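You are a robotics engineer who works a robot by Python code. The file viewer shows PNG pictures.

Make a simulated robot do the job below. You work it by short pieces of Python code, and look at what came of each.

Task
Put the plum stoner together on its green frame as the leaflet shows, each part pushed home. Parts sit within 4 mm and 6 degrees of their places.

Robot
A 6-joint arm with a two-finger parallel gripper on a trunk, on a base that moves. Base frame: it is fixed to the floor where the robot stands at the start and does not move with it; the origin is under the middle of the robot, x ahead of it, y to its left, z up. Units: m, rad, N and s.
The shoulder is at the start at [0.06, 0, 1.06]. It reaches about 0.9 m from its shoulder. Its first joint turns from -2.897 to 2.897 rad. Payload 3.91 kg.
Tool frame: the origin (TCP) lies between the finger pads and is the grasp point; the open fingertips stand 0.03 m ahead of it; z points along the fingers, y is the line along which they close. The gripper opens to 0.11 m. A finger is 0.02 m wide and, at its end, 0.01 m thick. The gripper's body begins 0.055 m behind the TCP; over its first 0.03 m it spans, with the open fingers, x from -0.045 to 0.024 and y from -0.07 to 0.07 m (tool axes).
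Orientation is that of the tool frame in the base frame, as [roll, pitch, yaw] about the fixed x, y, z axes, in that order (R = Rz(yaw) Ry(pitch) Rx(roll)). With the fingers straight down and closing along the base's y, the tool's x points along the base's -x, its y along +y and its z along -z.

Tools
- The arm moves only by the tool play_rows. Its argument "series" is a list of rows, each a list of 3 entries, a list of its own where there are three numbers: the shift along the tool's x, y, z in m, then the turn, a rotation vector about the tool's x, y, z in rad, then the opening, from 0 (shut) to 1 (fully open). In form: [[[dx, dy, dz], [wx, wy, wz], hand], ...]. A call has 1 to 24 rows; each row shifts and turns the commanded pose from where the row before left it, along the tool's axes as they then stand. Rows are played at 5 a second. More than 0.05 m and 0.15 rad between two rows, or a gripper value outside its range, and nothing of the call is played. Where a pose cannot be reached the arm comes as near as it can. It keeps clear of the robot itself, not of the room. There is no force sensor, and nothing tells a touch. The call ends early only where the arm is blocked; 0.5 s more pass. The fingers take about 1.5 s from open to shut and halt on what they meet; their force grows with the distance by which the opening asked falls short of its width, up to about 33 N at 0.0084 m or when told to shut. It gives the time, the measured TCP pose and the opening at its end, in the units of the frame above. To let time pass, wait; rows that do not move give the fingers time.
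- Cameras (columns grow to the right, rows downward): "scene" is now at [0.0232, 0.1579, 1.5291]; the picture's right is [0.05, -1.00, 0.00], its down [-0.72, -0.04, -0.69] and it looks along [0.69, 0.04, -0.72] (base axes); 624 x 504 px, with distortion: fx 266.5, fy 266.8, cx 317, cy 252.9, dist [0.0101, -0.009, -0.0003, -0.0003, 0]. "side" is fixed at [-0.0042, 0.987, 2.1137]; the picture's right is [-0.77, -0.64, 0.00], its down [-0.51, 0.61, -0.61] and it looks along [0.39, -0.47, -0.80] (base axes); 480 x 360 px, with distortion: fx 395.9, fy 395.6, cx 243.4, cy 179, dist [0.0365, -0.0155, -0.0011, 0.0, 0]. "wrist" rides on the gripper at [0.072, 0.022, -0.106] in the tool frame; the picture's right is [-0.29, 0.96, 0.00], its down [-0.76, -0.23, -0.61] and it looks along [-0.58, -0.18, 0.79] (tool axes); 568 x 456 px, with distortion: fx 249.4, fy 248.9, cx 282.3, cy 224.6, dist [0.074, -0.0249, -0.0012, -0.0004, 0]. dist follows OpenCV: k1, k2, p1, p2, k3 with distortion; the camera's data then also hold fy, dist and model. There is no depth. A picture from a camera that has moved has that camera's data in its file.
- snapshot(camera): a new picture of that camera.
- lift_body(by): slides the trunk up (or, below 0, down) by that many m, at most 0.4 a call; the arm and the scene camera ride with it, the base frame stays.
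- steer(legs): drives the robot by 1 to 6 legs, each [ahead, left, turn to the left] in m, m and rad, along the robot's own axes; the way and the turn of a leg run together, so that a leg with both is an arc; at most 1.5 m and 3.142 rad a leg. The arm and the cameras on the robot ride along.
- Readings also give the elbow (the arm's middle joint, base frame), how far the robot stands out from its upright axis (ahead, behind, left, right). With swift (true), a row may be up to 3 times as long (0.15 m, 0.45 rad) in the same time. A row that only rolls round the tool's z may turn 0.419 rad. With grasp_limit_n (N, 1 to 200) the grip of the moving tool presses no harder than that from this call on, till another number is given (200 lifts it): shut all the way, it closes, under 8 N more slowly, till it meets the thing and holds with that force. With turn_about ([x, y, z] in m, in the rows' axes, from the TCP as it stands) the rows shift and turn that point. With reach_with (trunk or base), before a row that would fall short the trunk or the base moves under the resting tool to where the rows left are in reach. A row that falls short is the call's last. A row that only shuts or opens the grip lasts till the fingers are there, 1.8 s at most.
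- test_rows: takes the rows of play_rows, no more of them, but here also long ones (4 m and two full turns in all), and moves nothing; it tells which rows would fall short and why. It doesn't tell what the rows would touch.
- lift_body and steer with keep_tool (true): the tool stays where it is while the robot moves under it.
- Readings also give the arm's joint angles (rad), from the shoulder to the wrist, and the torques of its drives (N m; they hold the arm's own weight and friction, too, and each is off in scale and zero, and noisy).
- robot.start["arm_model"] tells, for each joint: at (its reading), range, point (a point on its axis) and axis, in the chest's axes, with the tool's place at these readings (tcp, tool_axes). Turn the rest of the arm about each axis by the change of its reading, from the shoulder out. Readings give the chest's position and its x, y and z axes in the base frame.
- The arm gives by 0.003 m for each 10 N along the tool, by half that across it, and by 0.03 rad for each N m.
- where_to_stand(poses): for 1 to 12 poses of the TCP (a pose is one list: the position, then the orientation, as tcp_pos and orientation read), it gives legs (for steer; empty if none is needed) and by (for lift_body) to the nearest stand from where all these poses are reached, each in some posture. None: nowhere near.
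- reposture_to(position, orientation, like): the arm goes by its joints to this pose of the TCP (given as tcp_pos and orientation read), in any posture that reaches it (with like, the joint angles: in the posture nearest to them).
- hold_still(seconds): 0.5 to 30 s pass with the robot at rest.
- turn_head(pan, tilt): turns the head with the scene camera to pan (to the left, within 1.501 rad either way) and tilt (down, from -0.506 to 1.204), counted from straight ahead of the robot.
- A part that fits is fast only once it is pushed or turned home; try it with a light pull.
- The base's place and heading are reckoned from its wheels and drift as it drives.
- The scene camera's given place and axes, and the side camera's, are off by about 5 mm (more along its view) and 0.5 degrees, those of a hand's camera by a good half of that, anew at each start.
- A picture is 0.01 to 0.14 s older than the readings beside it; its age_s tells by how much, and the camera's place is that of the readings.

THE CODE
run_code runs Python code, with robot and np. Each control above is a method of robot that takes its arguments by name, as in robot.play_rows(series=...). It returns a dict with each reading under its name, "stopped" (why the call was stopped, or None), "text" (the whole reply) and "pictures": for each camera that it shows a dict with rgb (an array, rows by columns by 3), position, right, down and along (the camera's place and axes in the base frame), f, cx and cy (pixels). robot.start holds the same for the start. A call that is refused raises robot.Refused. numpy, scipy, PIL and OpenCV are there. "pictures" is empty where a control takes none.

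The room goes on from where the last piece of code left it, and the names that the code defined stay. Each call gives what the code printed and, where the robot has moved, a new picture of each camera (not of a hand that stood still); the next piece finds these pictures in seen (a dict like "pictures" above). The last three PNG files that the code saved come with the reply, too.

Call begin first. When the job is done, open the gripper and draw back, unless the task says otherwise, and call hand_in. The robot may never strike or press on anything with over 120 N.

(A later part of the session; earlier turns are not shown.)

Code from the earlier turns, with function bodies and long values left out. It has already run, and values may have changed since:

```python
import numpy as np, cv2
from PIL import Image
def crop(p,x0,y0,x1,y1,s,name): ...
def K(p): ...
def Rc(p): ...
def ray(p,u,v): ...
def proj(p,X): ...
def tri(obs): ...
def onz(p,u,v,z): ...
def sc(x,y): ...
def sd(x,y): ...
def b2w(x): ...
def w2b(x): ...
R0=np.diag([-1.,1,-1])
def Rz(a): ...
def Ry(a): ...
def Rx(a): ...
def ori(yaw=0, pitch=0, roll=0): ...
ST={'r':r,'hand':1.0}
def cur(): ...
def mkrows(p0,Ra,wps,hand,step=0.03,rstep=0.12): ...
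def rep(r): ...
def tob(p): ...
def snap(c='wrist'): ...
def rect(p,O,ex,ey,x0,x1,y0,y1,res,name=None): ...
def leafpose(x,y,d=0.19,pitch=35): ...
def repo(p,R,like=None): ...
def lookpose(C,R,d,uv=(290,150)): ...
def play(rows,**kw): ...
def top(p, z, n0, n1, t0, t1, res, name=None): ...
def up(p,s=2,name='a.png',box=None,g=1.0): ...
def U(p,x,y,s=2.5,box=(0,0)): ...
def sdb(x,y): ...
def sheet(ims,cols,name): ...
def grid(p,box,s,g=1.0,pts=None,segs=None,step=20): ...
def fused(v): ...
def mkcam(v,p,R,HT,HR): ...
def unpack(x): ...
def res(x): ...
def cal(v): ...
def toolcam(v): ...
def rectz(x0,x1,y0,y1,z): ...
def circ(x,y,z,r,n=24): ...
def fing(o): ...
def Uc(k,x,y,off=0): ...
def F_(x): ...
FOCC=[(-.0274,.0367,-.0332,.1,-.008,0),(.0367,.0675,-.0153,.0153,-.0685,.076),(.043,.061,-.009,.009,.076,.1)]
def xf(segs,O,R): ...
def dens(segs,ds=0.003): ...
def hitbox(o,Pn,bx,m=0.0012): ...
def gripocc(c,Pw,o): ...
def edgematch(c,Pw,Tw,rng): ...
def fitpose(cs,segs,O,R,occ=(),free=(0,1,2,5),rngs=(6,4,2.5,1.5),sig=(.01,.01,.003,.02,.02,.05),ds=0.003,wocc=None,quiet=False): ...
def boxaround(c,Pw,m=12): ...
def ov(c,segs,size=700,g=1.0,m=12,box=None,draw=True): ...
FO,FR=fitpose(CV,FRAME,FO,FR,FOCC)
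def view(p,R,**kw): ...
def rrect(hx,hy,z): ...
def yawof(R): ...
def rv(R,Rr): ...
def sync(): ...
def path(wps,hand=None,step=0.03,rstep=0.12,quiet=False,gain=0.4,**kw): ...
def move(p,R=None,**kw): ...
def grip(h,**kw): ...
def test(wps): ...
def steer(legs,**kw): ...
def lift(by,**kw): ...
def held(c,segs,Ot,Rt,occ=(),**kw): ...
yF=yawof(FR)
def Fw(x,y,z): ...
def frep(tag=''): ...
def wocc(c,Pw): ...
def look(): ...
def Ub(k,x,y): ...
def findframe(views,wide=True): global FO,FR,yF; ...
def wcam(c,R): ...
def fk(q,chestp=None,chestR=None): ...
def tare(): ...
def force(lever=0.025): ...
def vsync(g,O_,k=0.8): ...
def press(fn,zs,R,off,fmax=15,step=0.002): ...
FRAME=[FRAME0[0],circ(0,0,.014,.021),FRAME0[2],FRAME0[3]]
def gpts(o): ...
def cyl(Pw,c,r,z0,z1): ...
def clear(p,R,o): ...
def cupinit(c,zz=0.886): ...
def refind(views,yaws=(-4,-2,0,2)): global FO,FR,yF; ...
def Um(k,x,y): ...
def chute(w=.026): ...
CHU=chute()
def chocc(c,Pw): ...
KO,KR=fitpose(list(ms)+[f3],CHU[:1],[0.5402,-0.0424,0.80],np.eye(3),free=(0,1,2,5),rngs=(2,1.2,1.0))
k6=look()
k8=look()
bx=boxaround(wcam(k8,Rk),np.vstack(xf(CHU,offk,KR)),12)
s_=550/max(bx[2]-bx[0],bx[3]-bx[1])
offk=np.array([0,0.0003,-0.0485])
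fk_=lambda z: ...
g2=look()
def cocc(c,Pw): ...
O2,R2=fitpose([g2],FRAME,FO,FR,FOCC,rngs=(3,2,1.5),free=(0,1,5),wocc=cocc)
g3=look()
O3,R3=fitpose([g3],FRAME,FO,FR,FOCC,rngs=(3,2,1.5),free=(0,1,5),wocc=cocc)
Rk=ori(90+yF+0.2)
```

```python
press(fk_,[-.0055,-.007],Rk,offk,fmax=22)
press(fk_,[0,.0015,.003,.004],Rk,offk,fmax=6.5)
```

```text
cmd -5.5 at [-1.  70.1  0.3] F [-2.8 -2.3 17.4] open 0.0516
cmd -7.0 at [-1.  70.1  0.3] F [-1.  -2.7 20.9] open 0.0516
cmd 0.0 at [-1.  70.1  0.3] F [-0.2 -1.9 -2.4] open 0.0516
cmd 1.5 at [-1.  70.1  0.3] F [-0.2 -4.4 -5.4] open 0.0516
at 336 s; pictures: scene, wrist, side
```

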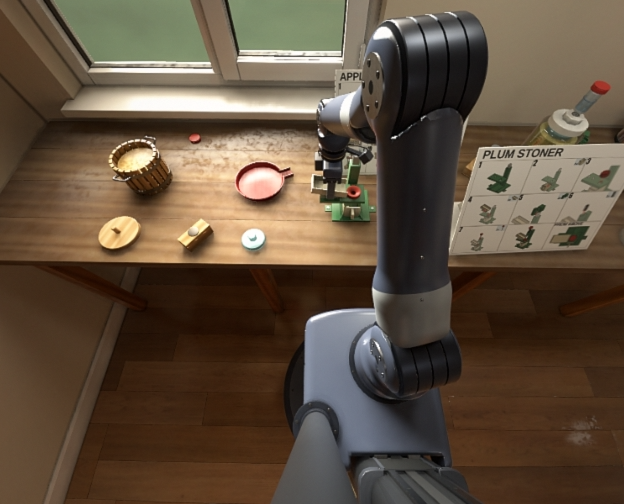

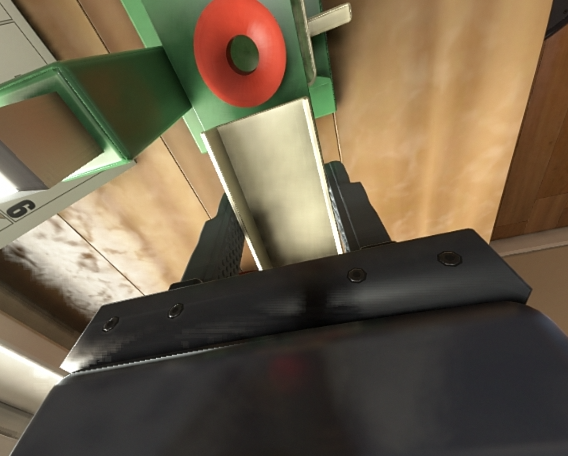

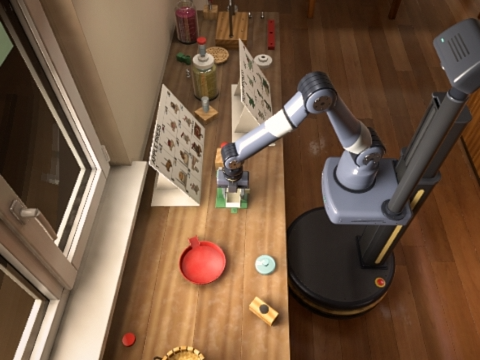

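```python
press(fk_,[-0.0005],Rk,offk)
grip(0.68)
move(fk_(0.05)-offk,Rk,step=0.012)
move([0.645,-0.10,1.06],ori(60),hand=1.0)
f1=look(); f2=view([0.635,-0.10,1.06],ori(0))
FRAME1=FRAME
FRAME=FRAME1+xf(CHU[:1],np.array([0,0.0698,0]),np.eye(3)); FOCC=FOCC+[(-.0255,.0255,.022,.121,.012,.034),(-.0255,.0255,.07,.121,.012,.043)]
O_,R_=fitpose([f1,f2],FRAME1,FO,FR,FOCC,rngs=(3,2,1.5))
Oc,Rc_=fitpose([f1,f2],CHU[:1],O_+R_@[0,.0698,0],R_,free=(0,1,2,5),rngs=(2,1.5,1)); print('chute in frame',R_.T@(Oc-O_))
sheet([ov(c,xf(FRAME,O_,R_),600) for c in (f1,f2)],2,'a.png')
move([0.52,-0.185,1.17],ori(0))
lift(0.08)
steer([[0,-0.86,0]])
s1=snap('scene'); up(s1,2,'b.png',None,1.5)
```

```text
cmd -0.5 at [-1.  70.1  0.3] F [-1.  -4.   0.5] open 0.0516
opening 0.0744
tcp [ 0.6533 -0.0682  0.9748] err mm [-0.1  1.3  0.3] mrad [ 1. -5. -1.] open 0.0744 q [-0.24  0.66  0.    1.41  0.    1.06 -1.32] tq [  0.2 -23.2  -0.1  -7.1   0.    0.1  -0.1]
tcp [ 0.6443 -0.0992  1.0603] err mm [-0.7  0.8  0.3] mrad [ 1. -1.  2.] open 0.1096 q [-0.18  0.52  0.    1.36 -0.    1.27 -0.87] tq [ -0.  -20.6   0.1  -7.8  -0.   -0.1  -0. ]
tcp [ 0.6352 -0.0996  1.0604] err mm [0.2 0.4 0.4] mrad [ 1.  5. -4.] open 0.1096 q [-0.18  0.49  0.    1.39  0.    1.26  0.19] tq [  0.  -20.5   0.   -7.4   0.    0.   -0.1]
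fit [ 0.6519 -0.139   0.8763] rot [ 0.    0.   -0.37] n 470 med 0.25
fit [ 0.6534 -0.0698  0.8759] rot [ 0.    0.   -0.35] n 165 med 0.13
chute in frame [ 0.001   0.0693 -0.0004]
tcp [ 0.5178 -0.186   1.1709] err mm [-2.2 -1.   0.9] mrad [3. 3. 4.] open 0.1096 q [ 0.01  0.08  0.    1.55  0.    1.51 -0.01] tq [ 0.2 -9.6 -0.3 -8.  -0.   0.1 -0.1]
chest [ 0.1263 -0.184   1.1414] stop None tcp [ 0.5183 -0.1859  1.2498]
robot n,t [ 0.1235 -1.0482] hd -0.008000000000000007 stop None tcp [ 0.5158 -1.0531  1.2505]
at 351 s; pictures: scene, wrist, side, a.png, b.png
```

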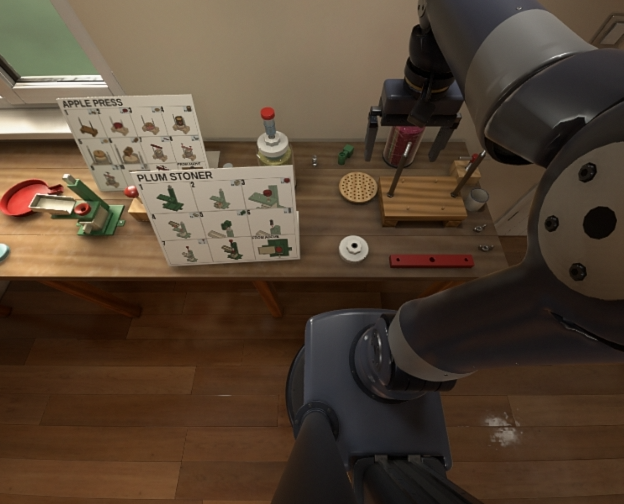

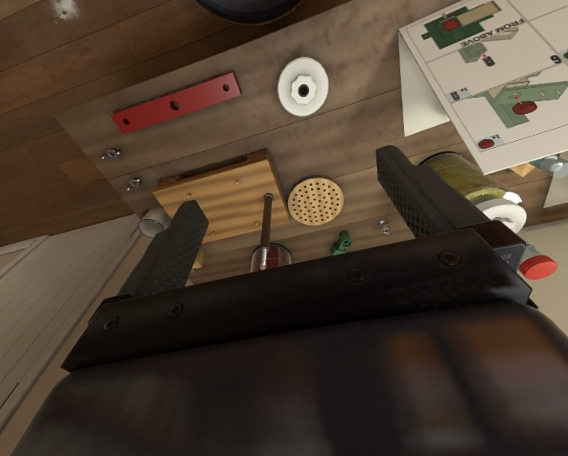

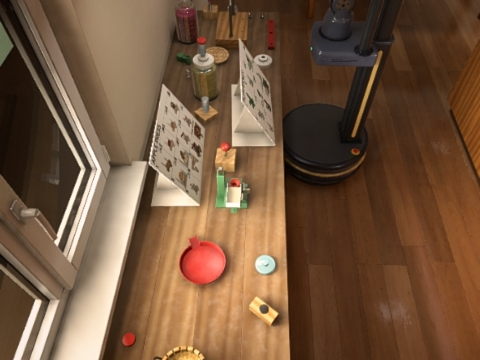

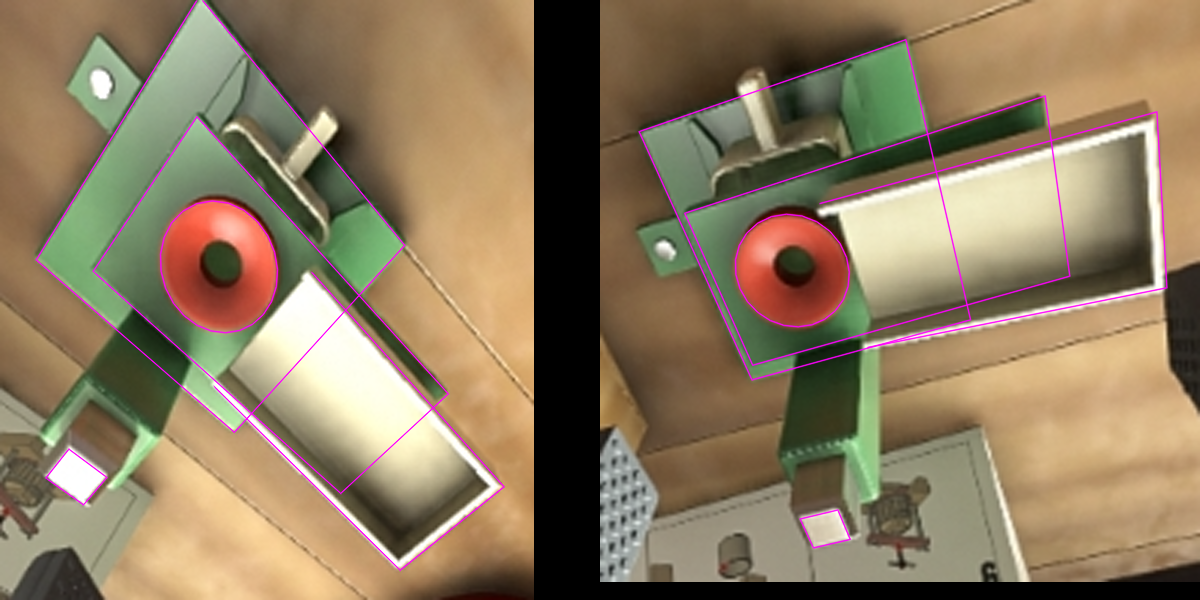

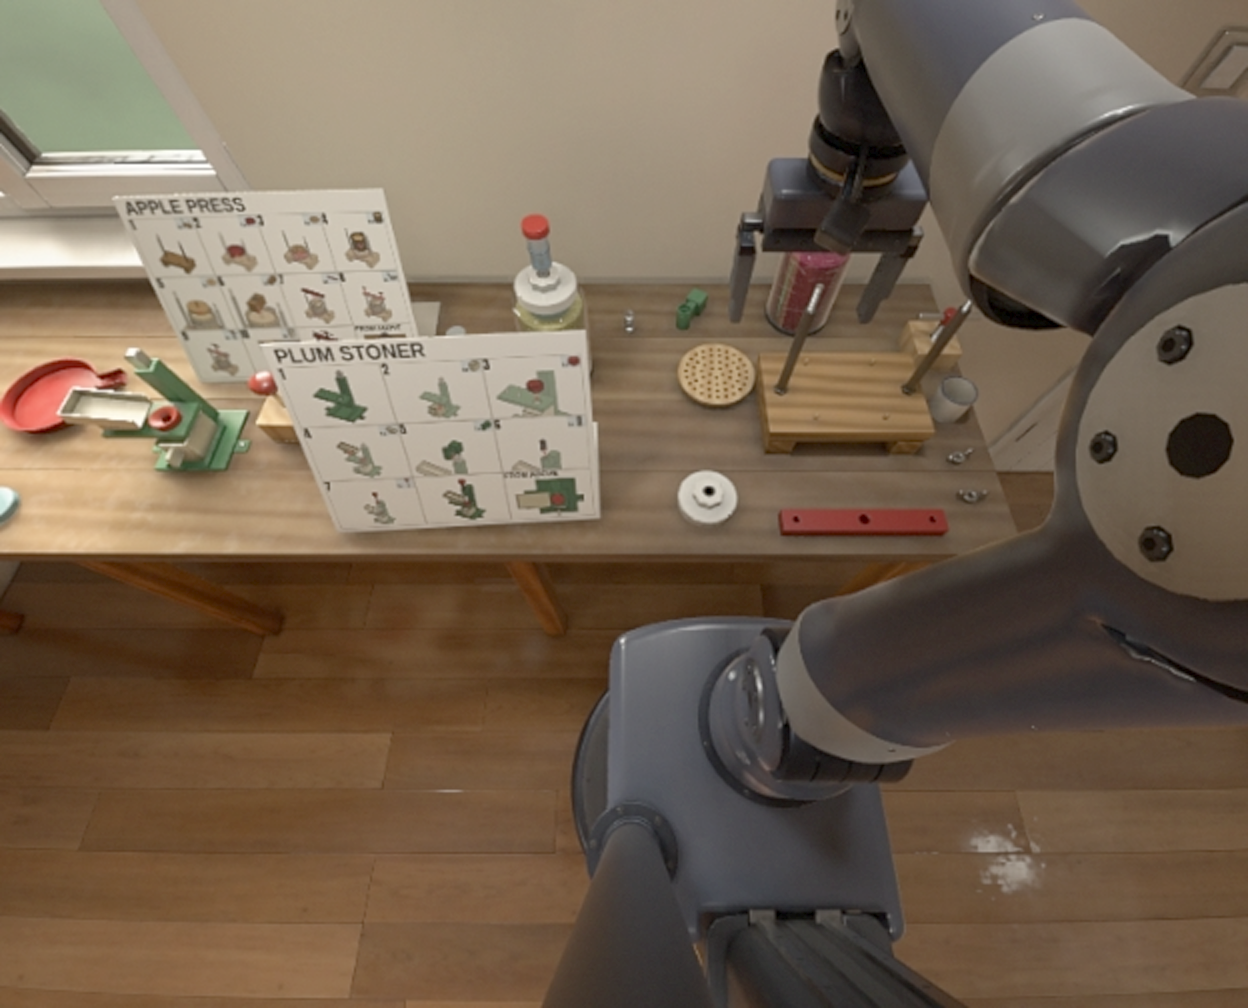

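```python
leg=onz(s1,278,317,0.0); print('leg',leg,'edge',onz(s1,330,277,.8))
dt=(leg[1]-0.39)-w2b(ST['r']['chest position'])[1]; print(dt)
steer([[0,float(np.clip(dt,-.03,.03)),0],[0.17,0,0]])
h1=view([0.88,-0.99,1.02],ori(0))
h2=view([0.93,-1.0,0.95],ori(-30))
h3=view([0.935,-1.0,0.95],ori(60))
h4=view([0.935,-1.0,0.95],ori(-90))
h5=view([0.89,-0.97,0.91],ori(-30,15))
hs=(h1,h2,h3,h4,h5)
bb=np.array([0.955,-1.008,0.82])+np.array([[a_,b,c] for a_ in(-.05,.05) for b in(-.045,.045) for c in (-.02,.02)])
BB=[boxaround(c,bb,0) for c in hs]; print(BB)
sheet([grid(c,bx,4,1.4) for c,bx in zip(hs,BB)],3,'a.png'); CW,CHh=max(b[2]-b[0] for b in BB)*4,max(b[3]-b[1] for b in BB)*4; print(CW,CHh)
```

```text
leg [ 0.5107 -0.6644  0.    ] edge [ 0.4444 -0.9379  0.8   ]
-0.0057353516393625625
robot n,t [ 0.2959 -1.0565] hd -0.009000000000000008 stop None tcp [ 0.6844 -1.0607  1.2509]
tcp [ 0.8839 -0.9896  1.0202] err mm [3.9 0.4 0.2] mrad [ 1. -2. -3.] open 0.1096 q [-0.13  0.83  0.    1.23  0.    1.08  0.13] tq [ -0.1 -26.8  -0.   -6.7   0.1  -0.1  -0.1]
tcp [ 0.9327 -0.9999  0.9511] err mm [2.7 0.1 1.1] mrad [-4.  0.  4.] open 0.1096 q [-0.1   1.05  0.    1.03 -0.    1.06  0.62] tq [  0.  -29.4  -0.1  -7.   -0.   -0.   -0.1]
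tcp [ 0.934  -1.0002  0.9498] err mm [-1.  -0.2 -0.2] mrad [-3.  2. -2.] open 0.1096 q [-0.1   1.06  0.    1.02 -0.    1.06 -0.95] tq [  0.1 -31.1   0.1  -6.6   0.   -0.1  -0. ]
tcp [ 0.9339 -0.9999  0.9496] err mm [-1.1  0.1 -0.4] mrad [ 1.  2. -5.] open 0.1096 q [-0.1   1.06  0.    1.02  0.    1.06  1.67] tq [  0.  -30.1  -0.2  -6.8   0.1  -0.1  -0.1]
tcp [ 0.891  -0.9704  0.9105] err mm [ 1.  -0.4  0.5] mrad [ 1. -3.  1.] open 0.1096 q [-0.23  0.98  0.    1.38 -0.31  0.61  0.99] tq [  0.2 -26.8  -0.3  -5.7  -0.   -0.1  -0. ]
[(236, 119, 327, 218), (220, 71, 366, 221), (186, 56, 336, 214), (233, 57, 371, 200), (225, 113, 370, 245)]
600 632
at 371 s; pictures: scene, wrist, side, a.png
```

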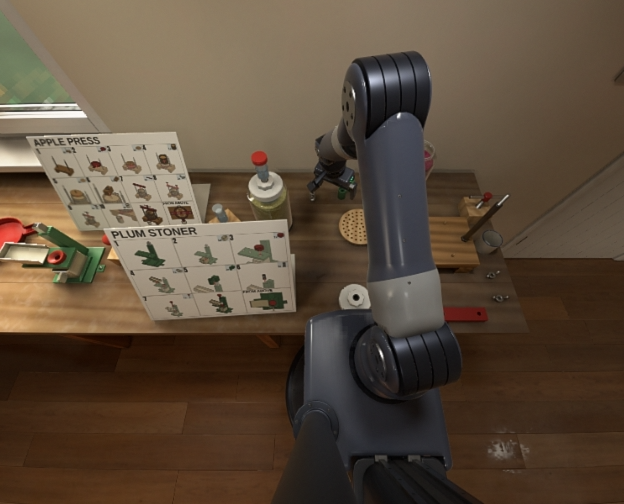

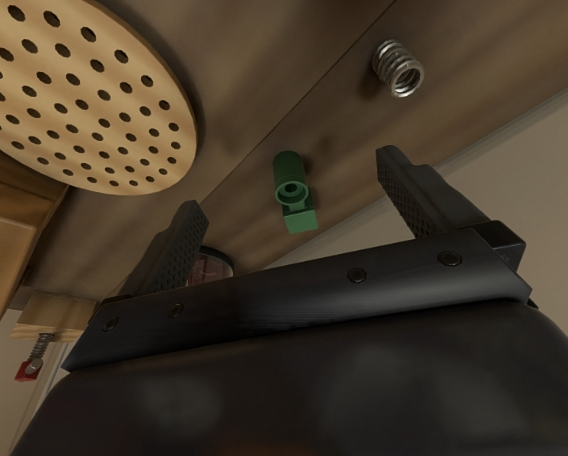

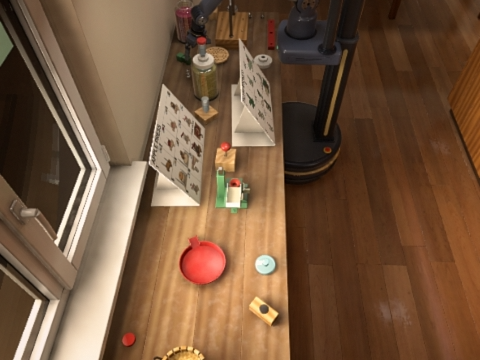

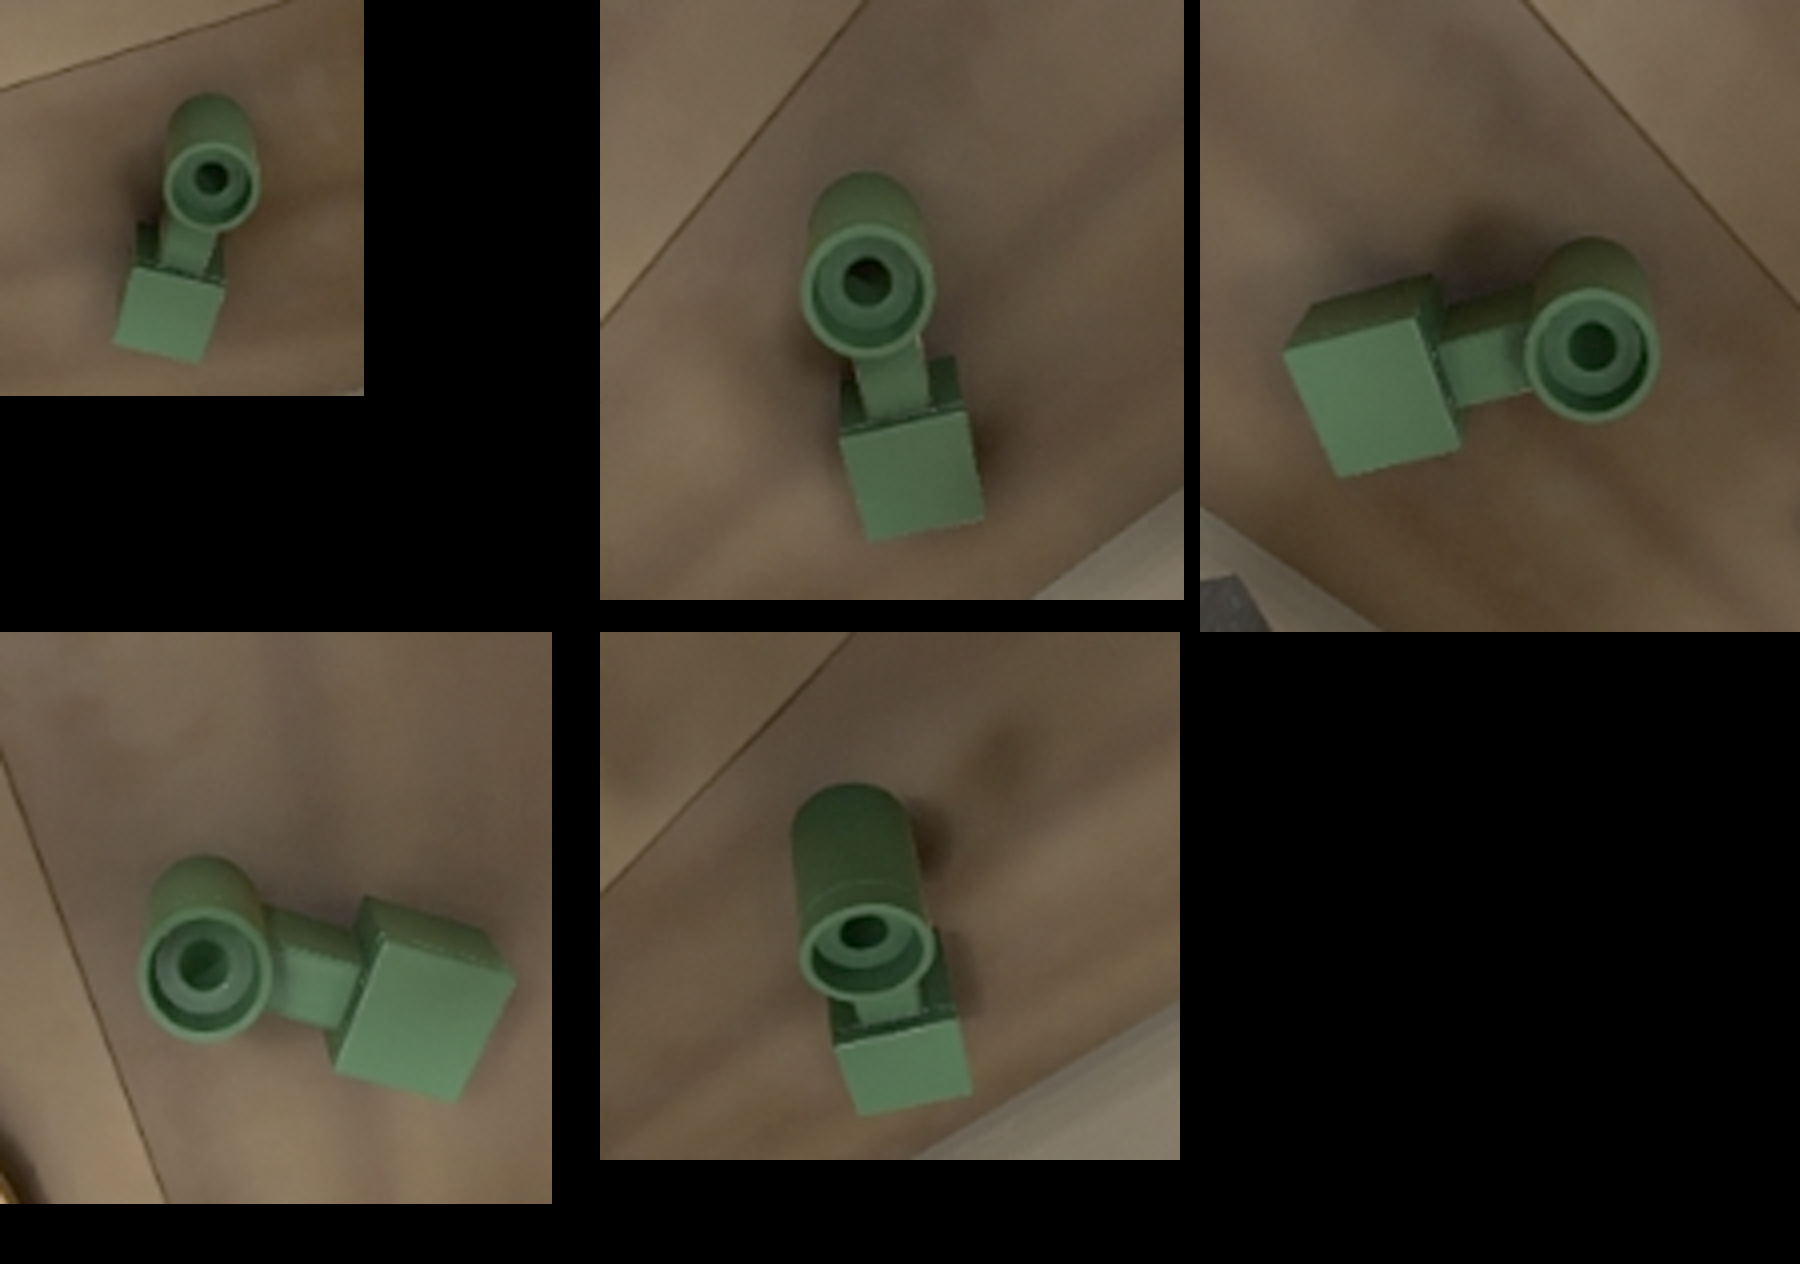

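```python
def Uh(k,x,y): return U(hs[k],x-CW*(k%3),y-CHh*(k//3),4,BB[k])
HP={}
for n,o in [('rim',[Uh(0,212,186),Uh(1,868,290),Uh(2,1592,355),Uh(3,205,975),Uh(4,867,952)]),('bore',[Uh(0,211,178),Uh(1,867,282),Uh(2,1592,347),Uh(3,204,965),Uh(4,863,932)]),
 ('FR',[Uh(0,133,267),Uh(1,841,436),Uh(2,1416,318),Uh(3,333,1070),Uh(4,836,1049)]),('FL',[Uh(0,225,288),Uh(1,968,411),Uh(2,1461,448),Uh(3,384,940),Uh(4,958,1018)]),
 ('BL',[Uh(0,200,364),Uh(1,984,519),Uh(2,1339,478),Uh(3,518,981),Uh(4,973,1093)]),('BR',[Uh(0,113,345),Uh(1,867,543),Uh(2,1284,353),Uh(3,455,1103),Uh(4,860,1115)]),
 ('FLbot',[Uh(1,954,355),Uh(3,368,896)]),('FRbot',[Uh(0,138,222),Uh(2,1432,273)])]:
    HP[n],e=tri(o); print(n,HP[n],e)
bc=np.mean([HP[k] for k in ('FR','FL','BL','BR')],0); d=bc-HP['rim']; print(bc,d,np.linalg.norm(d[:2]),np.degrees(np.arctan2(d[1],d[0])),np.linalg.norm(HP['FR']-HP['FL']),np.linalg.norm(HP['FR']-HP['BR']))
def headm(zb=.0345,zr=.036):
    return [circ(0,0,zr,.0145,30),rectz(.0372,.0668,-.0148,.0148,zb)]
HEAD=headm(bc[2]-.8,HP['rim'][2]-.8); HEX=[circ(0,0,HP['rim'][2]-.8,.0115,30),circ(0,0,HP['bore'][2]-.8,.0052,20),circ(0,0,0,.0145,30),rectz(.0372,.0668,-.0148,.0148,0)]
HO,HRr=fitpose(hs,HEAD,[HP['rim'][0],HP['rim'][1],.8],Rz(np.degrees(np.arctan2(d[1],d[0]))),free=(0,1,5),rngs=(2,1.2,1))
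sheet([ov(c,xf(HEAD+HEX,HO,HRr),500,1.4) for c in hs],3,'a.png')
up(h1,2,'b.png',(0,0,568,300),1.4)
```

```text
rim [ 0.9356 -0.9988  0.842 ] [[-0.5, -0.3], [-0.7, -0.2], [-0.4, 0.9], [-0.2, -0.8], [0.2, 0.2]]
bore [ 0.9356 -0.9988  0.8362] [[-0.4, -0.3], [-0.6, -0.5], [-0.4, 0.4], [-0.0, -0.6], [0.5, 0.5]]
FR [ 0.9573 -1.0309  0.8365] [[0.2, -0.5], [-0.8, 0.3], [-0.6, 0.9], [-0.1, -0.5], [-0.1, 0.1]]
FL [ 0.9745 -1.005   0.8356] [[-0.2, -0.2], [-1.3, -0.5], [-0.4, 0.6], [0.3, -1.2], [0.3, 0.6]]
BL [ 1.0003 -1.022   0.8365] [[-0.6, -0.4], [-0.5, -0.5], [-0.6, 0.5], [-0.2, -1.3], [0.3, 0.8]]
BR [ 0.9834 -1.0479  0.8364] [[-0.3, -0.8], [-0.2, -0.7], [-1.0, 0.4], [0.1, -0.5], [0.4, 0.9]]
FLbot [ 0.9745 -1.005   0.8049] [[-0.3, 0.5], [-0.3, -0.6]]
FRbot [ 0.957  -1.0311  0.8048] [[-0.4, -0.4], [-0.1, 0.8]]
[ 0.9789 -1.0264  0.8362] [ 0.0433 -0.0277 -0.0058] 0.051361488929347034 -32.61983585338061 0.031071926223289918 0.03114608026582557
fit [ 0.9354 -0.9988  0.8   ] rot [  0.     0.   -32.68] n 327 med 0.48
at 371 s; pictures: a.png, b.png
```

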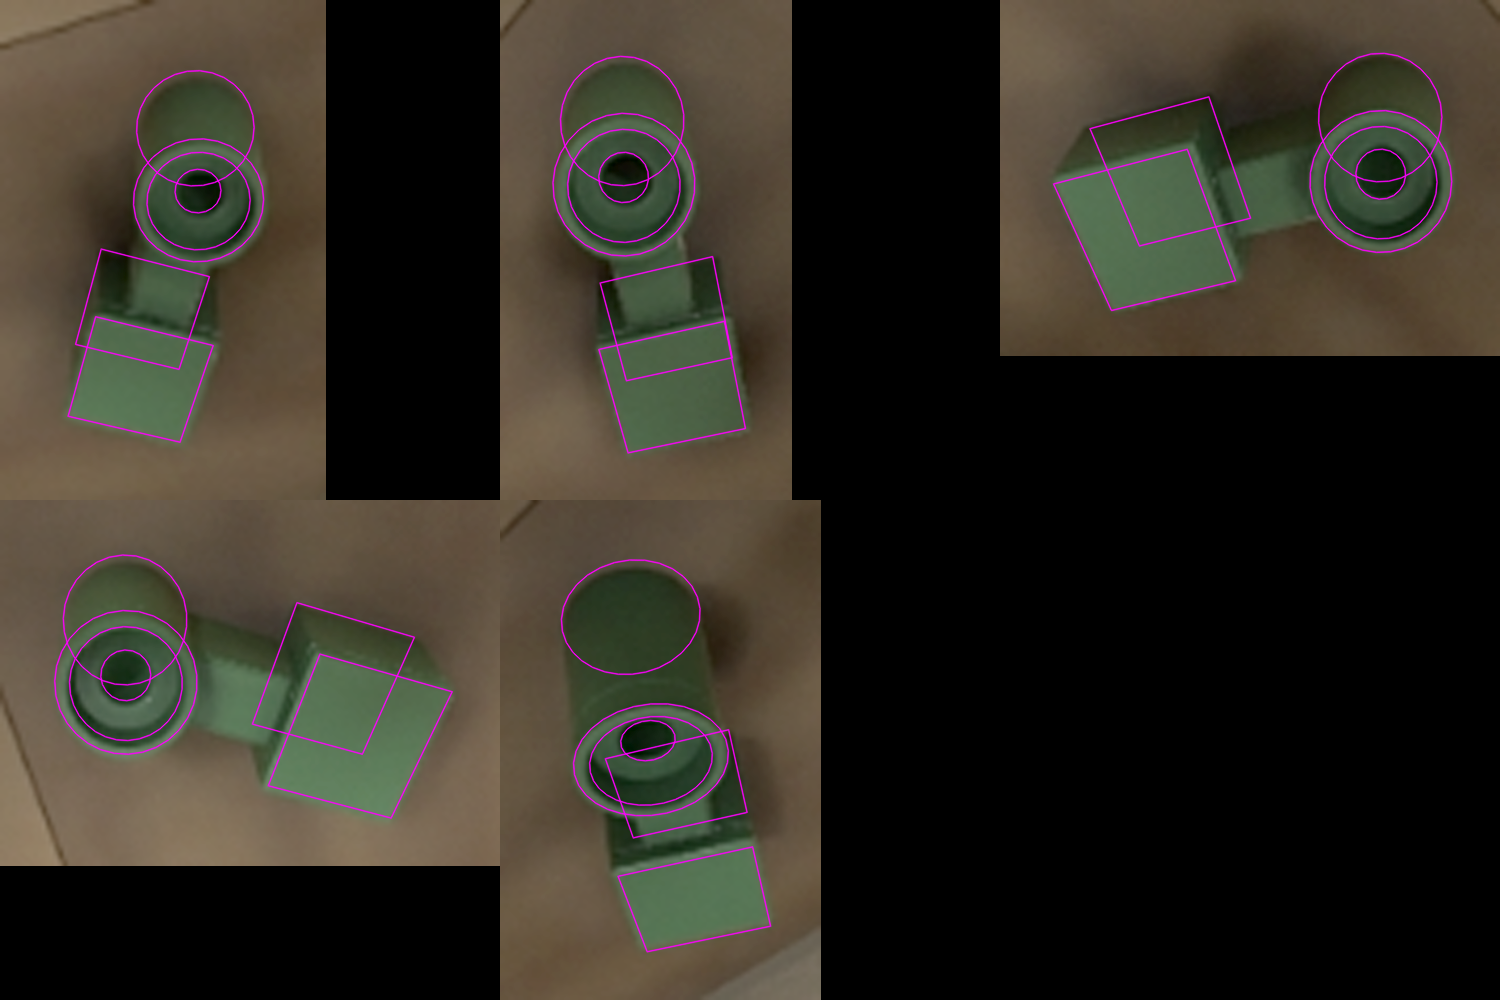

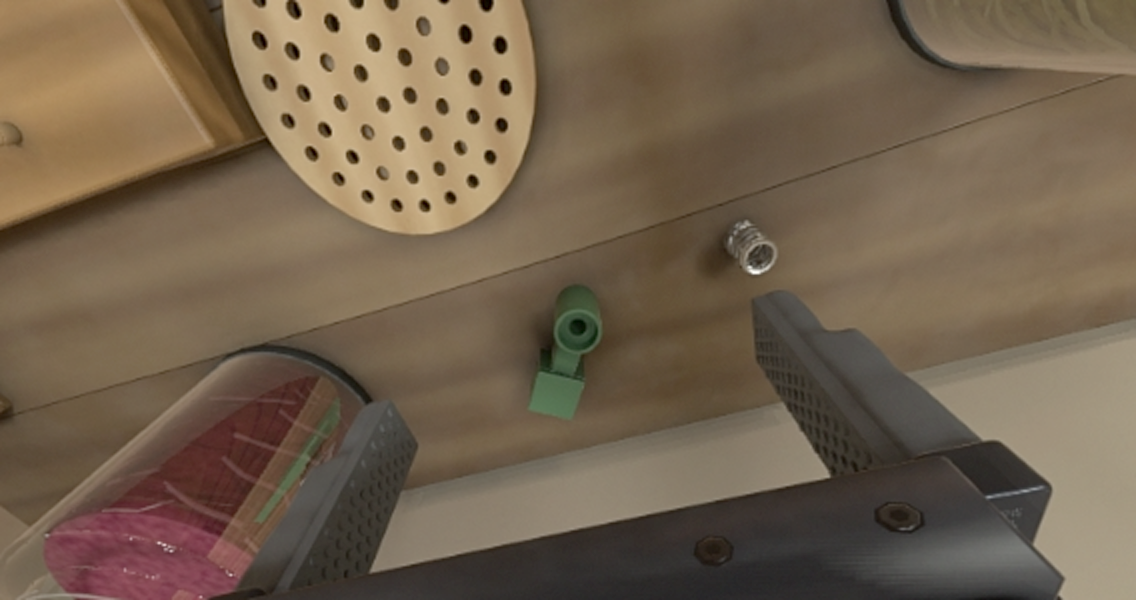

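```python
wl=[onz(*U(h1,x,y,2),.802) for x,y in ((420,488),(770,406),(1130,322))]; print('wall',wl)
HEAD=[circ(0,0,.042,.0148,30),circ(0,0,.042,.0117,30),rectz(.036,.067,-.0155,.0155,.0362)]
HO,HRr=fitpose(hs,HEAD,HO,HRr,free=(0,1,5),rngs=(1.2,1))
yh=yawof(HRr); Rh=ori(yh,20); tip=HO+HRr@[0.0545,0,0.012]; ph=tip-0.03*Rh[:,2]
print('max n',(ph+gpts(.055)@Rh.T)[:,0].max())
test([(ph+[0,0,.06],Rh),(ph,Rh)])
move(ph+[0,0,.06],Rh,hand=0.5,step=0.015)
move(ph+[0,0,.025],Rh,step=0.01)
move(ph,Rh,step=0.008)
k6=look(); O6,R6=fitpose([k6],HEAD,HO,HRr,free=(0,1,5),rngs=(2.5,1.2,1))
Image.fromarray(ov(k6,xf(HEAD,O6,R6),600,1.5,m=40)).save('a.png')
```

```text
wall [array([ 1.0537, -1.1742,  0.802 ]), array([ 1.0565, -0.8798,  0.802 ]), array([ 1.0593, -0.6546,  0.802 ])]
fit [ 0.9356 -0.9989  0.8   ] rot [  0.     0.   -32.87] n 501 med 0.3
max n 1.030507805313327
every row is in reach
tcp [ 0.9723 -1.0234  0.8993] err mm [-0.5 -0.5 -0.9] mrad [ 3. -2. -1.] open 0.0549 q [-0.13  1.13  0.    1.11 -0.36  0.66  0.96] tq [  0.  -31.4  -0.1  -6.3  -0.2  -0.2  -0.1]
tcp [ 0.9731 -1.023   0.8649] err mm [ 0.3 -0.  -0.3] mrad [ 3. -2. -1.] open 0.0549 q [-0.13  1.2   0.    1.09 -0.39  0.62  0.99] tq [  0.2 -31.1  -0.4  -6.4   0.   -0.3  -0.1]
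tcp [ 0.9731 -1.0245  0.8419] err mm [ 0.3 -1.6  1.7] mrad [ 3. -2. -1.] open 0.0549 q [-0.13  1.25  0.    1.07 -0.4   0.59  1.01] tq [  0.6 -31.4  -0.   -5.4  -0.1  -0.3  -0.1]
fit [ 0.9354 -0.9985  0.8   ] rot [  0.     0.   -32.66] n 69 med 0.19
at 375 s; pictures: scene, wrist, side, a.png
```

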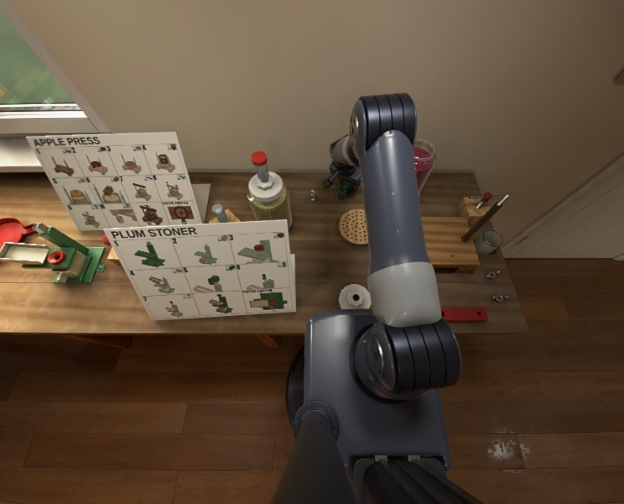

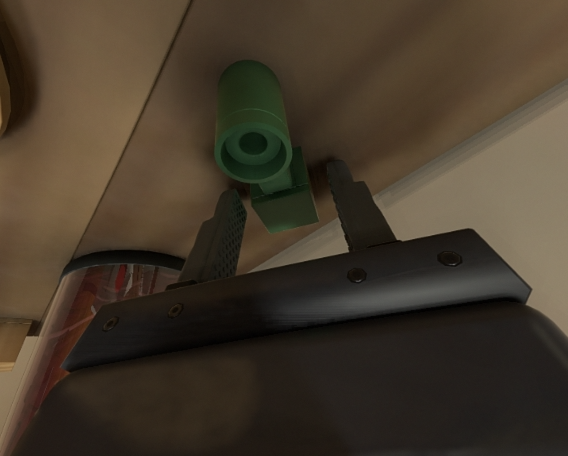

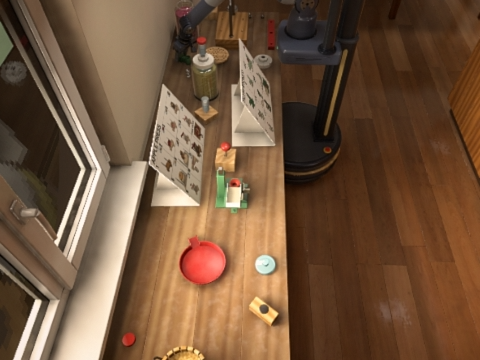

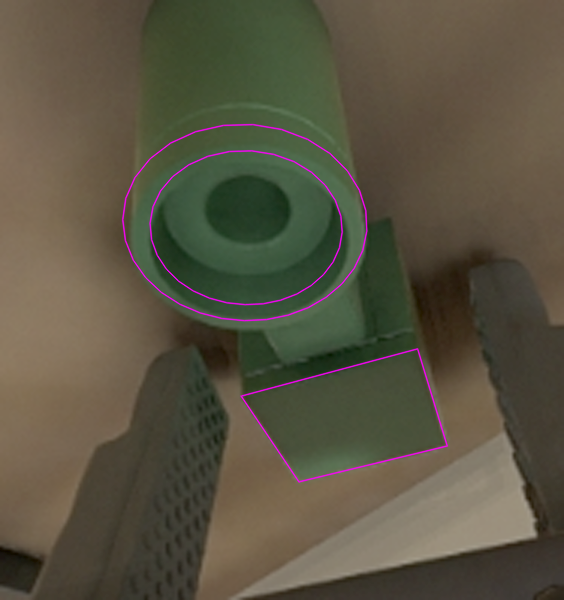

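```python
grip(0,grasp_limit_n=200)
k7=look()
move(ph+[-0.003,0,.05],Rh,step=0.01)
k8=look()
Rh0=ori(0,20); offh=Rz(-yh)@(O6-k6['tcp']); print(offh)
HB=[HEAD[2],np.array([[.036,-.0155,.005],[.036,-.0155,.036]]),np.array([[.036,.0155,.005],[.036,.0155,.036]])]
for k in (k6,k7,k8): O_,R_=fitpose([wcam(k,Rh0)],HB[:1],offh,np.eye(3),free=(0,1),rngs=(2.5,1.5,1.0))
HEAD=[circ(0,0,.0442,.0148,30),circ(0,0,.0442,.0117,30),HEAD[2]]
sheet([ov(wcam(k,Rh0),xf(HEAD,offh,np.eye(3)),550,1.5,box=(200,50,340,250)) for k in (k6,k7,k8)],3,'a.png')
path([([0.92,-1.0,1.0],Rh),([0.85,-1.0,1.2],Rh0),([0.70,-1.03,1.24],Rh0)],step=0.025)
steer([[-0.17,0,0]])
steer([[0,0.87,0]])
lift(-0.08)
```

```text
opening 0.0315
tcp [ 0.9696 -1.0218  0.889 ] err mm [-0.2  1.1 -1.2] mrad [ 2.  0. -0.] open 0.0315 q [-0.14  1.14  0.    1.11 -0.37  0.65  0.98] tq [  0.6 -32.4   0.2  -5.9  -0.2  -0.3  -0.1]
[-0.0453  0.001  -0.0417]
fit [-0.0453  0.0011 -0.0417] rot [0. 0. 0.] n 41 med 0.06
fit [-0.0449  0.0009 -0.0417] rot [0. 0. 0.] n 22 med 0.03
fit [-0.0449  0.0007 -0.0417] rot [0. 0. 0.] n 19 med 0.01
tcp [ 0.7024 -1.0299  1.2434] err mm [2.4 0.1 3.4] mrad [-1.  1.  0.] open 0.0315 q [-0.1  -0.06  0.    1.74 -0.04  1.11  0.11] tq [ 0.3 -7.7 -0.1 -9.3 -0.  -0.3 -0.1]
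robot n,t [ 0.1234 -1.059 ] hd -0.009000000000000008 stop None tcp [ 0.5296 -1.0289  1.2419]
robot n,t [ 0.1354 -0.1762] hd 0.0 stop None tcp [ 0.5404 -0.1476  1.2427]
chest [ 0.1329 -0.1756  1.0646] stop None tcp [ 0.5388 -0.1493  1.1612]
at 392 s; pictures: scene, wrist, side, a.png
```

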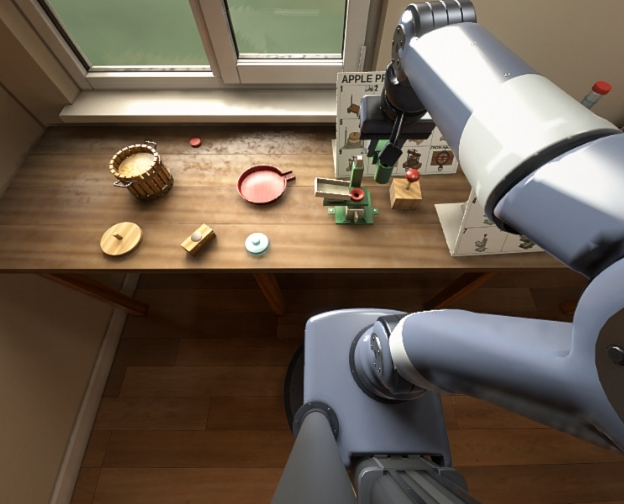

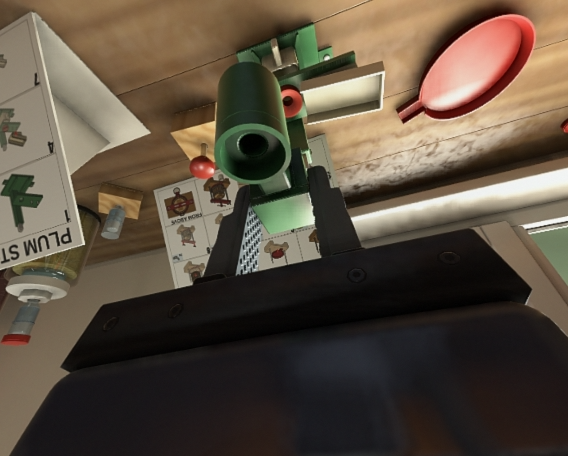

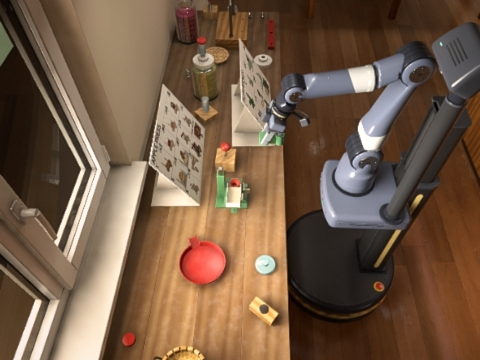

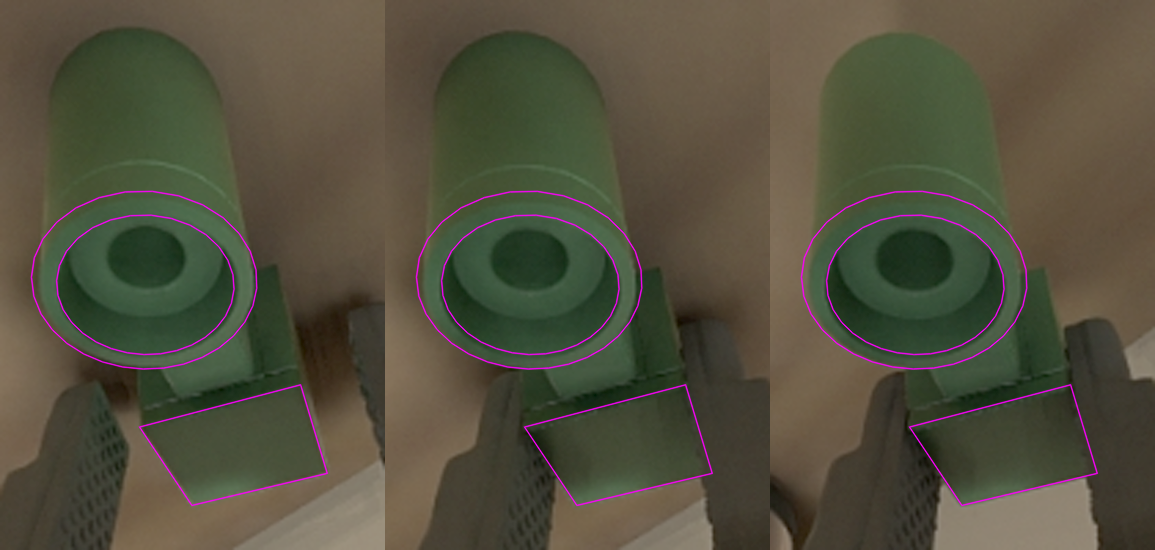

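```python
offh=np.array([-0.0448,0.0005,-0.0417])
HELD={'R':Rh0,'boxes':[(offh[0]-.017,offh[0]+.069,-.018,.018,offh[2],offh[2]+.046)]}
def hocc(c,Pw):
    M=c['R']@HELD['R'].T; h=np.zeros(len(Pw),bool)
    for bx in HELD['boxes']: h|=hitbox((c['position']-c['tcp'])@M,(Pw-c['tcp'])@M,bx,0)
    return h
def findframe(views,wide=True):
    global FO,FR,yF
    FO,FR=fitpose(views,FRAME,FO,FR,FOCC,rngs=(8,5,3,2,1.2) if wide else (3,2,1.2),sig=(.03,.03,.003,.02,.02,.05),wocc=hocc); yF=yawof(FR)
    for c in views: fitpose([c],FRAME,FO,FR,FOCC,rngs=(2,1.2),wocc=hocc)
f1=view([0.66,-0.21,1.07],ori(0,0))
f2=view([0.68,-0.05,1.07],ori(0,5))
f3=view([0.70,-0.06,1.07],ori(70,0))
f4=view([0.66,-0.20,1.07],ori(-60,0))
refind([f1,f2,f3,f4])
sheet([ov(c,xf(FRAME,FO,FR),550) for c in (f1,f2,f3,f4)],2,'a.png')
```

```text
tcp [ 0.6607 -0.2086  1.0703] err mm [0.7 1.4 0.3] mrad [-3. -1.  3.] open 0.0315 q [ 0.06  0.51  0.    1.33 -0.    1.29 -0.07] tq [  0.2 -22.2  -0.1  -7.8  -0.    0.    0. ]
tcp [ 0.6803 -0.0496  1.0689] err mm [ 0.3  0.4 -1.1] mrad [ 2.  1. -0.] open 0.0315 q [-0.27  0.56  0.    1.26 -0.02  1.23  0.27] tq [  0.1 -23.3   0.   -8.1   0.1  -0.2  -0. ]
tcp [ 0.7013 -0.0607  1.0714] err mm [ 1.3 -0.7  1.4] mrad [-0. -1.  2.] open 0.0315 q [-0.23  0.65  0.    1.12  0.    1.37 -1.  ] tq [  0.6 -25.2  -0.   -8.3   0.1   0.   -0.1]
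tcp [ 0.66   -0.2006  1.0707] err mm [ 0.  -0.6  0.7] mrad [-4.  4.  7.] open 0.0315 q [ 0.04  0.51  0.    1.33 -0.    1.3   0.99] tq [ -0.  -22.2   0.   -7.6   0.1  -0.1  -0. ]
cup blob [ 0.6516 -0.1433  0.886 ]
fit [ 0.6503 -0.1457  0.8763] rot [ 0.    0.   -0.37] n 694 med 0.38
fit [ 0.6503 -0.1457  0.8763] rot [ 0.    0.   -0.38] n 293 med 0.22
fit [ 0.6494 -0.1459  0.876 ] rot [ 0.    0.   -0.17] n 165 med 0.2
fit [ 0.651  -0.1454  0.8748] rot [ 0.    0.   -0.19] n 131 med 0.13
fit [ 0.6509 -0.1461  0.8761] rot [ 0.    0.   -0.12] n 130 med 0.17
at 406 s; pictures: scene, wrist, side, a.png
```

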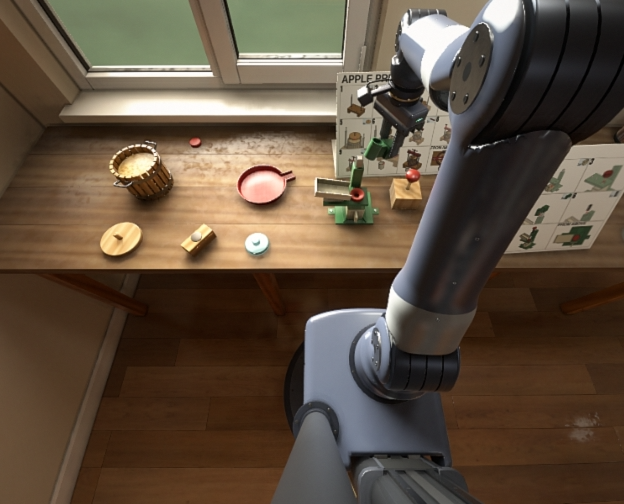

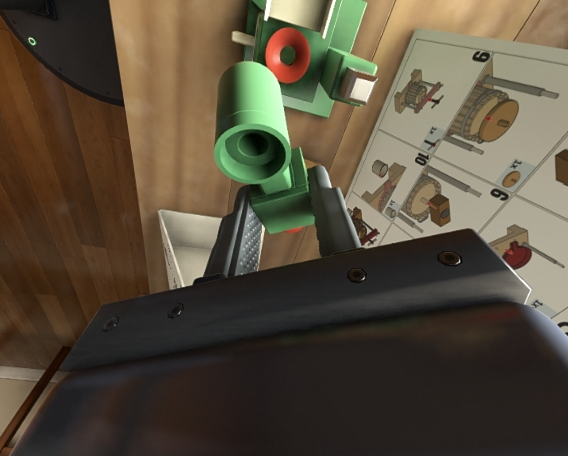

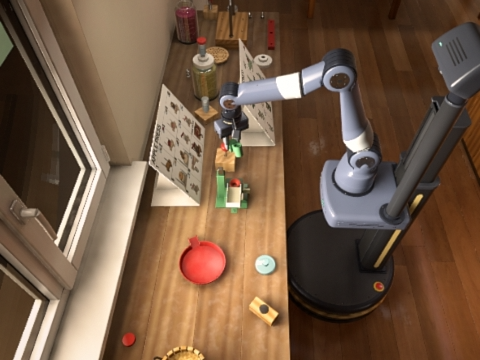

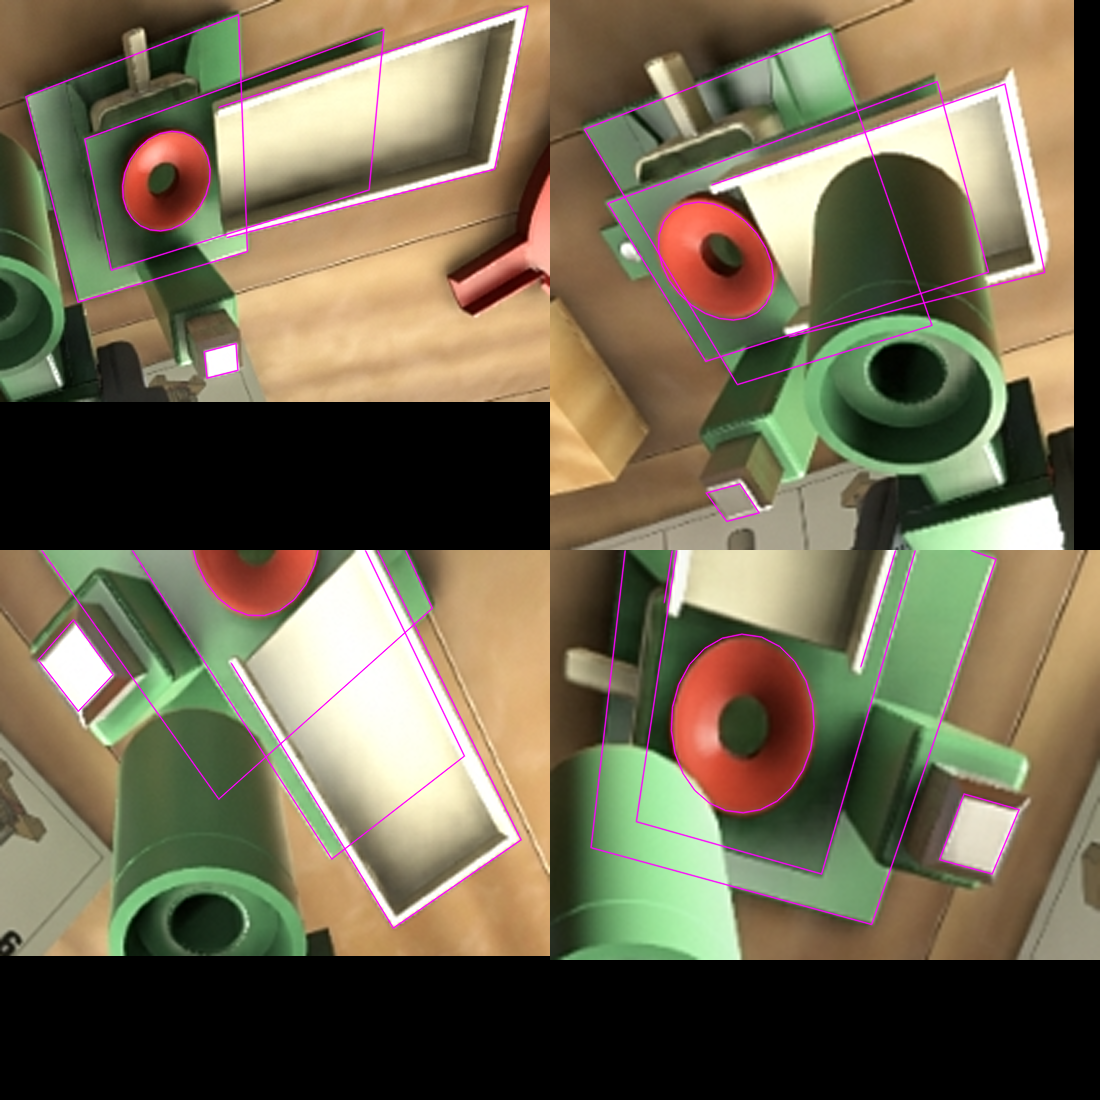

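```python
Rh=ori(yF,20); oh=Rz(yF)@offh; fh=lambda z:Fw(0.0005,0,z)
move(fh(0.135)-oh,Rh,step=0.02)
g2=look(); O2,R2=fitpose([g2],FRAME,FO,FR,FOCC,rngs=(3,2,1.2),free=(0,1,5),wocc=hocc); vsync(g2,O2)
move(fh(0.108)-oh,Rh,step=0.008,gain=0.1)
g3=look(); O3,R3=fitpose([g3],FRAME,FO,FR,FOCC,rngs=(3,2,1.2),free=(0,1,5),wocc=hocc)
for g,O_,R_ in ((g2,O2,R2),(g3,O3,R3)): print('head rel',R_.T@(g['tcp']+g['R']@Rh0.T@offh-O_), 'rot rel',rv(g['R'],R_@Rh0))
sheet([ov(g,xf(FRAME,O_,R_)+xf(HEAD,g['tcp']+g['R']@Rh0.T@offh,g['R']@Rh0.T),750,box=(140,0,440,270)) for g,O_,R_ in ((g2,O2,R2),(g3,O3,R3))],2,'a.png')
```

```text
tcp [ 0.6962 -0.1463  1.0548] err mm [0.6 0.2 1.8] mrad [-1.  0. -1.] open 0.0315 q [-0.08  0.46  0.    1.5  -0.04  0.83  0.1 ] tq [  0.2 -19.6   0.   -8.5  -0.   -0.4  -0.1]
fit [ 0.6513 -0.1456  0.8763] rot [ 0.    0.   -0.18] n 83 med 0.07
tcp [ 0.6953 -0.1452  1.026 ] err mm [-0.4  1.3  0. ] mrad [-1.  1. -4.] open 0.0315 q [-0.08  0.5   0.    1.55 -0.04  0.75  0.11] tq [  0.  -21.6  -0.4  -8.    0.   -0.5  -0.1]
fit [ 0.6508 -0.1459  0.8763] rot [ 0.    0.   -0.05] n 87 med 0.03
head rel [0.0005 0.0001 0.1368] rot rel [-0.0011  0.0003 -0.0083]
head rel [-0.0005  0.0012  0.1078] rot rel [-0.0024  0.0001 -0.0094]
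at 411 s; pictures: scene, wrist, side, a.png
```

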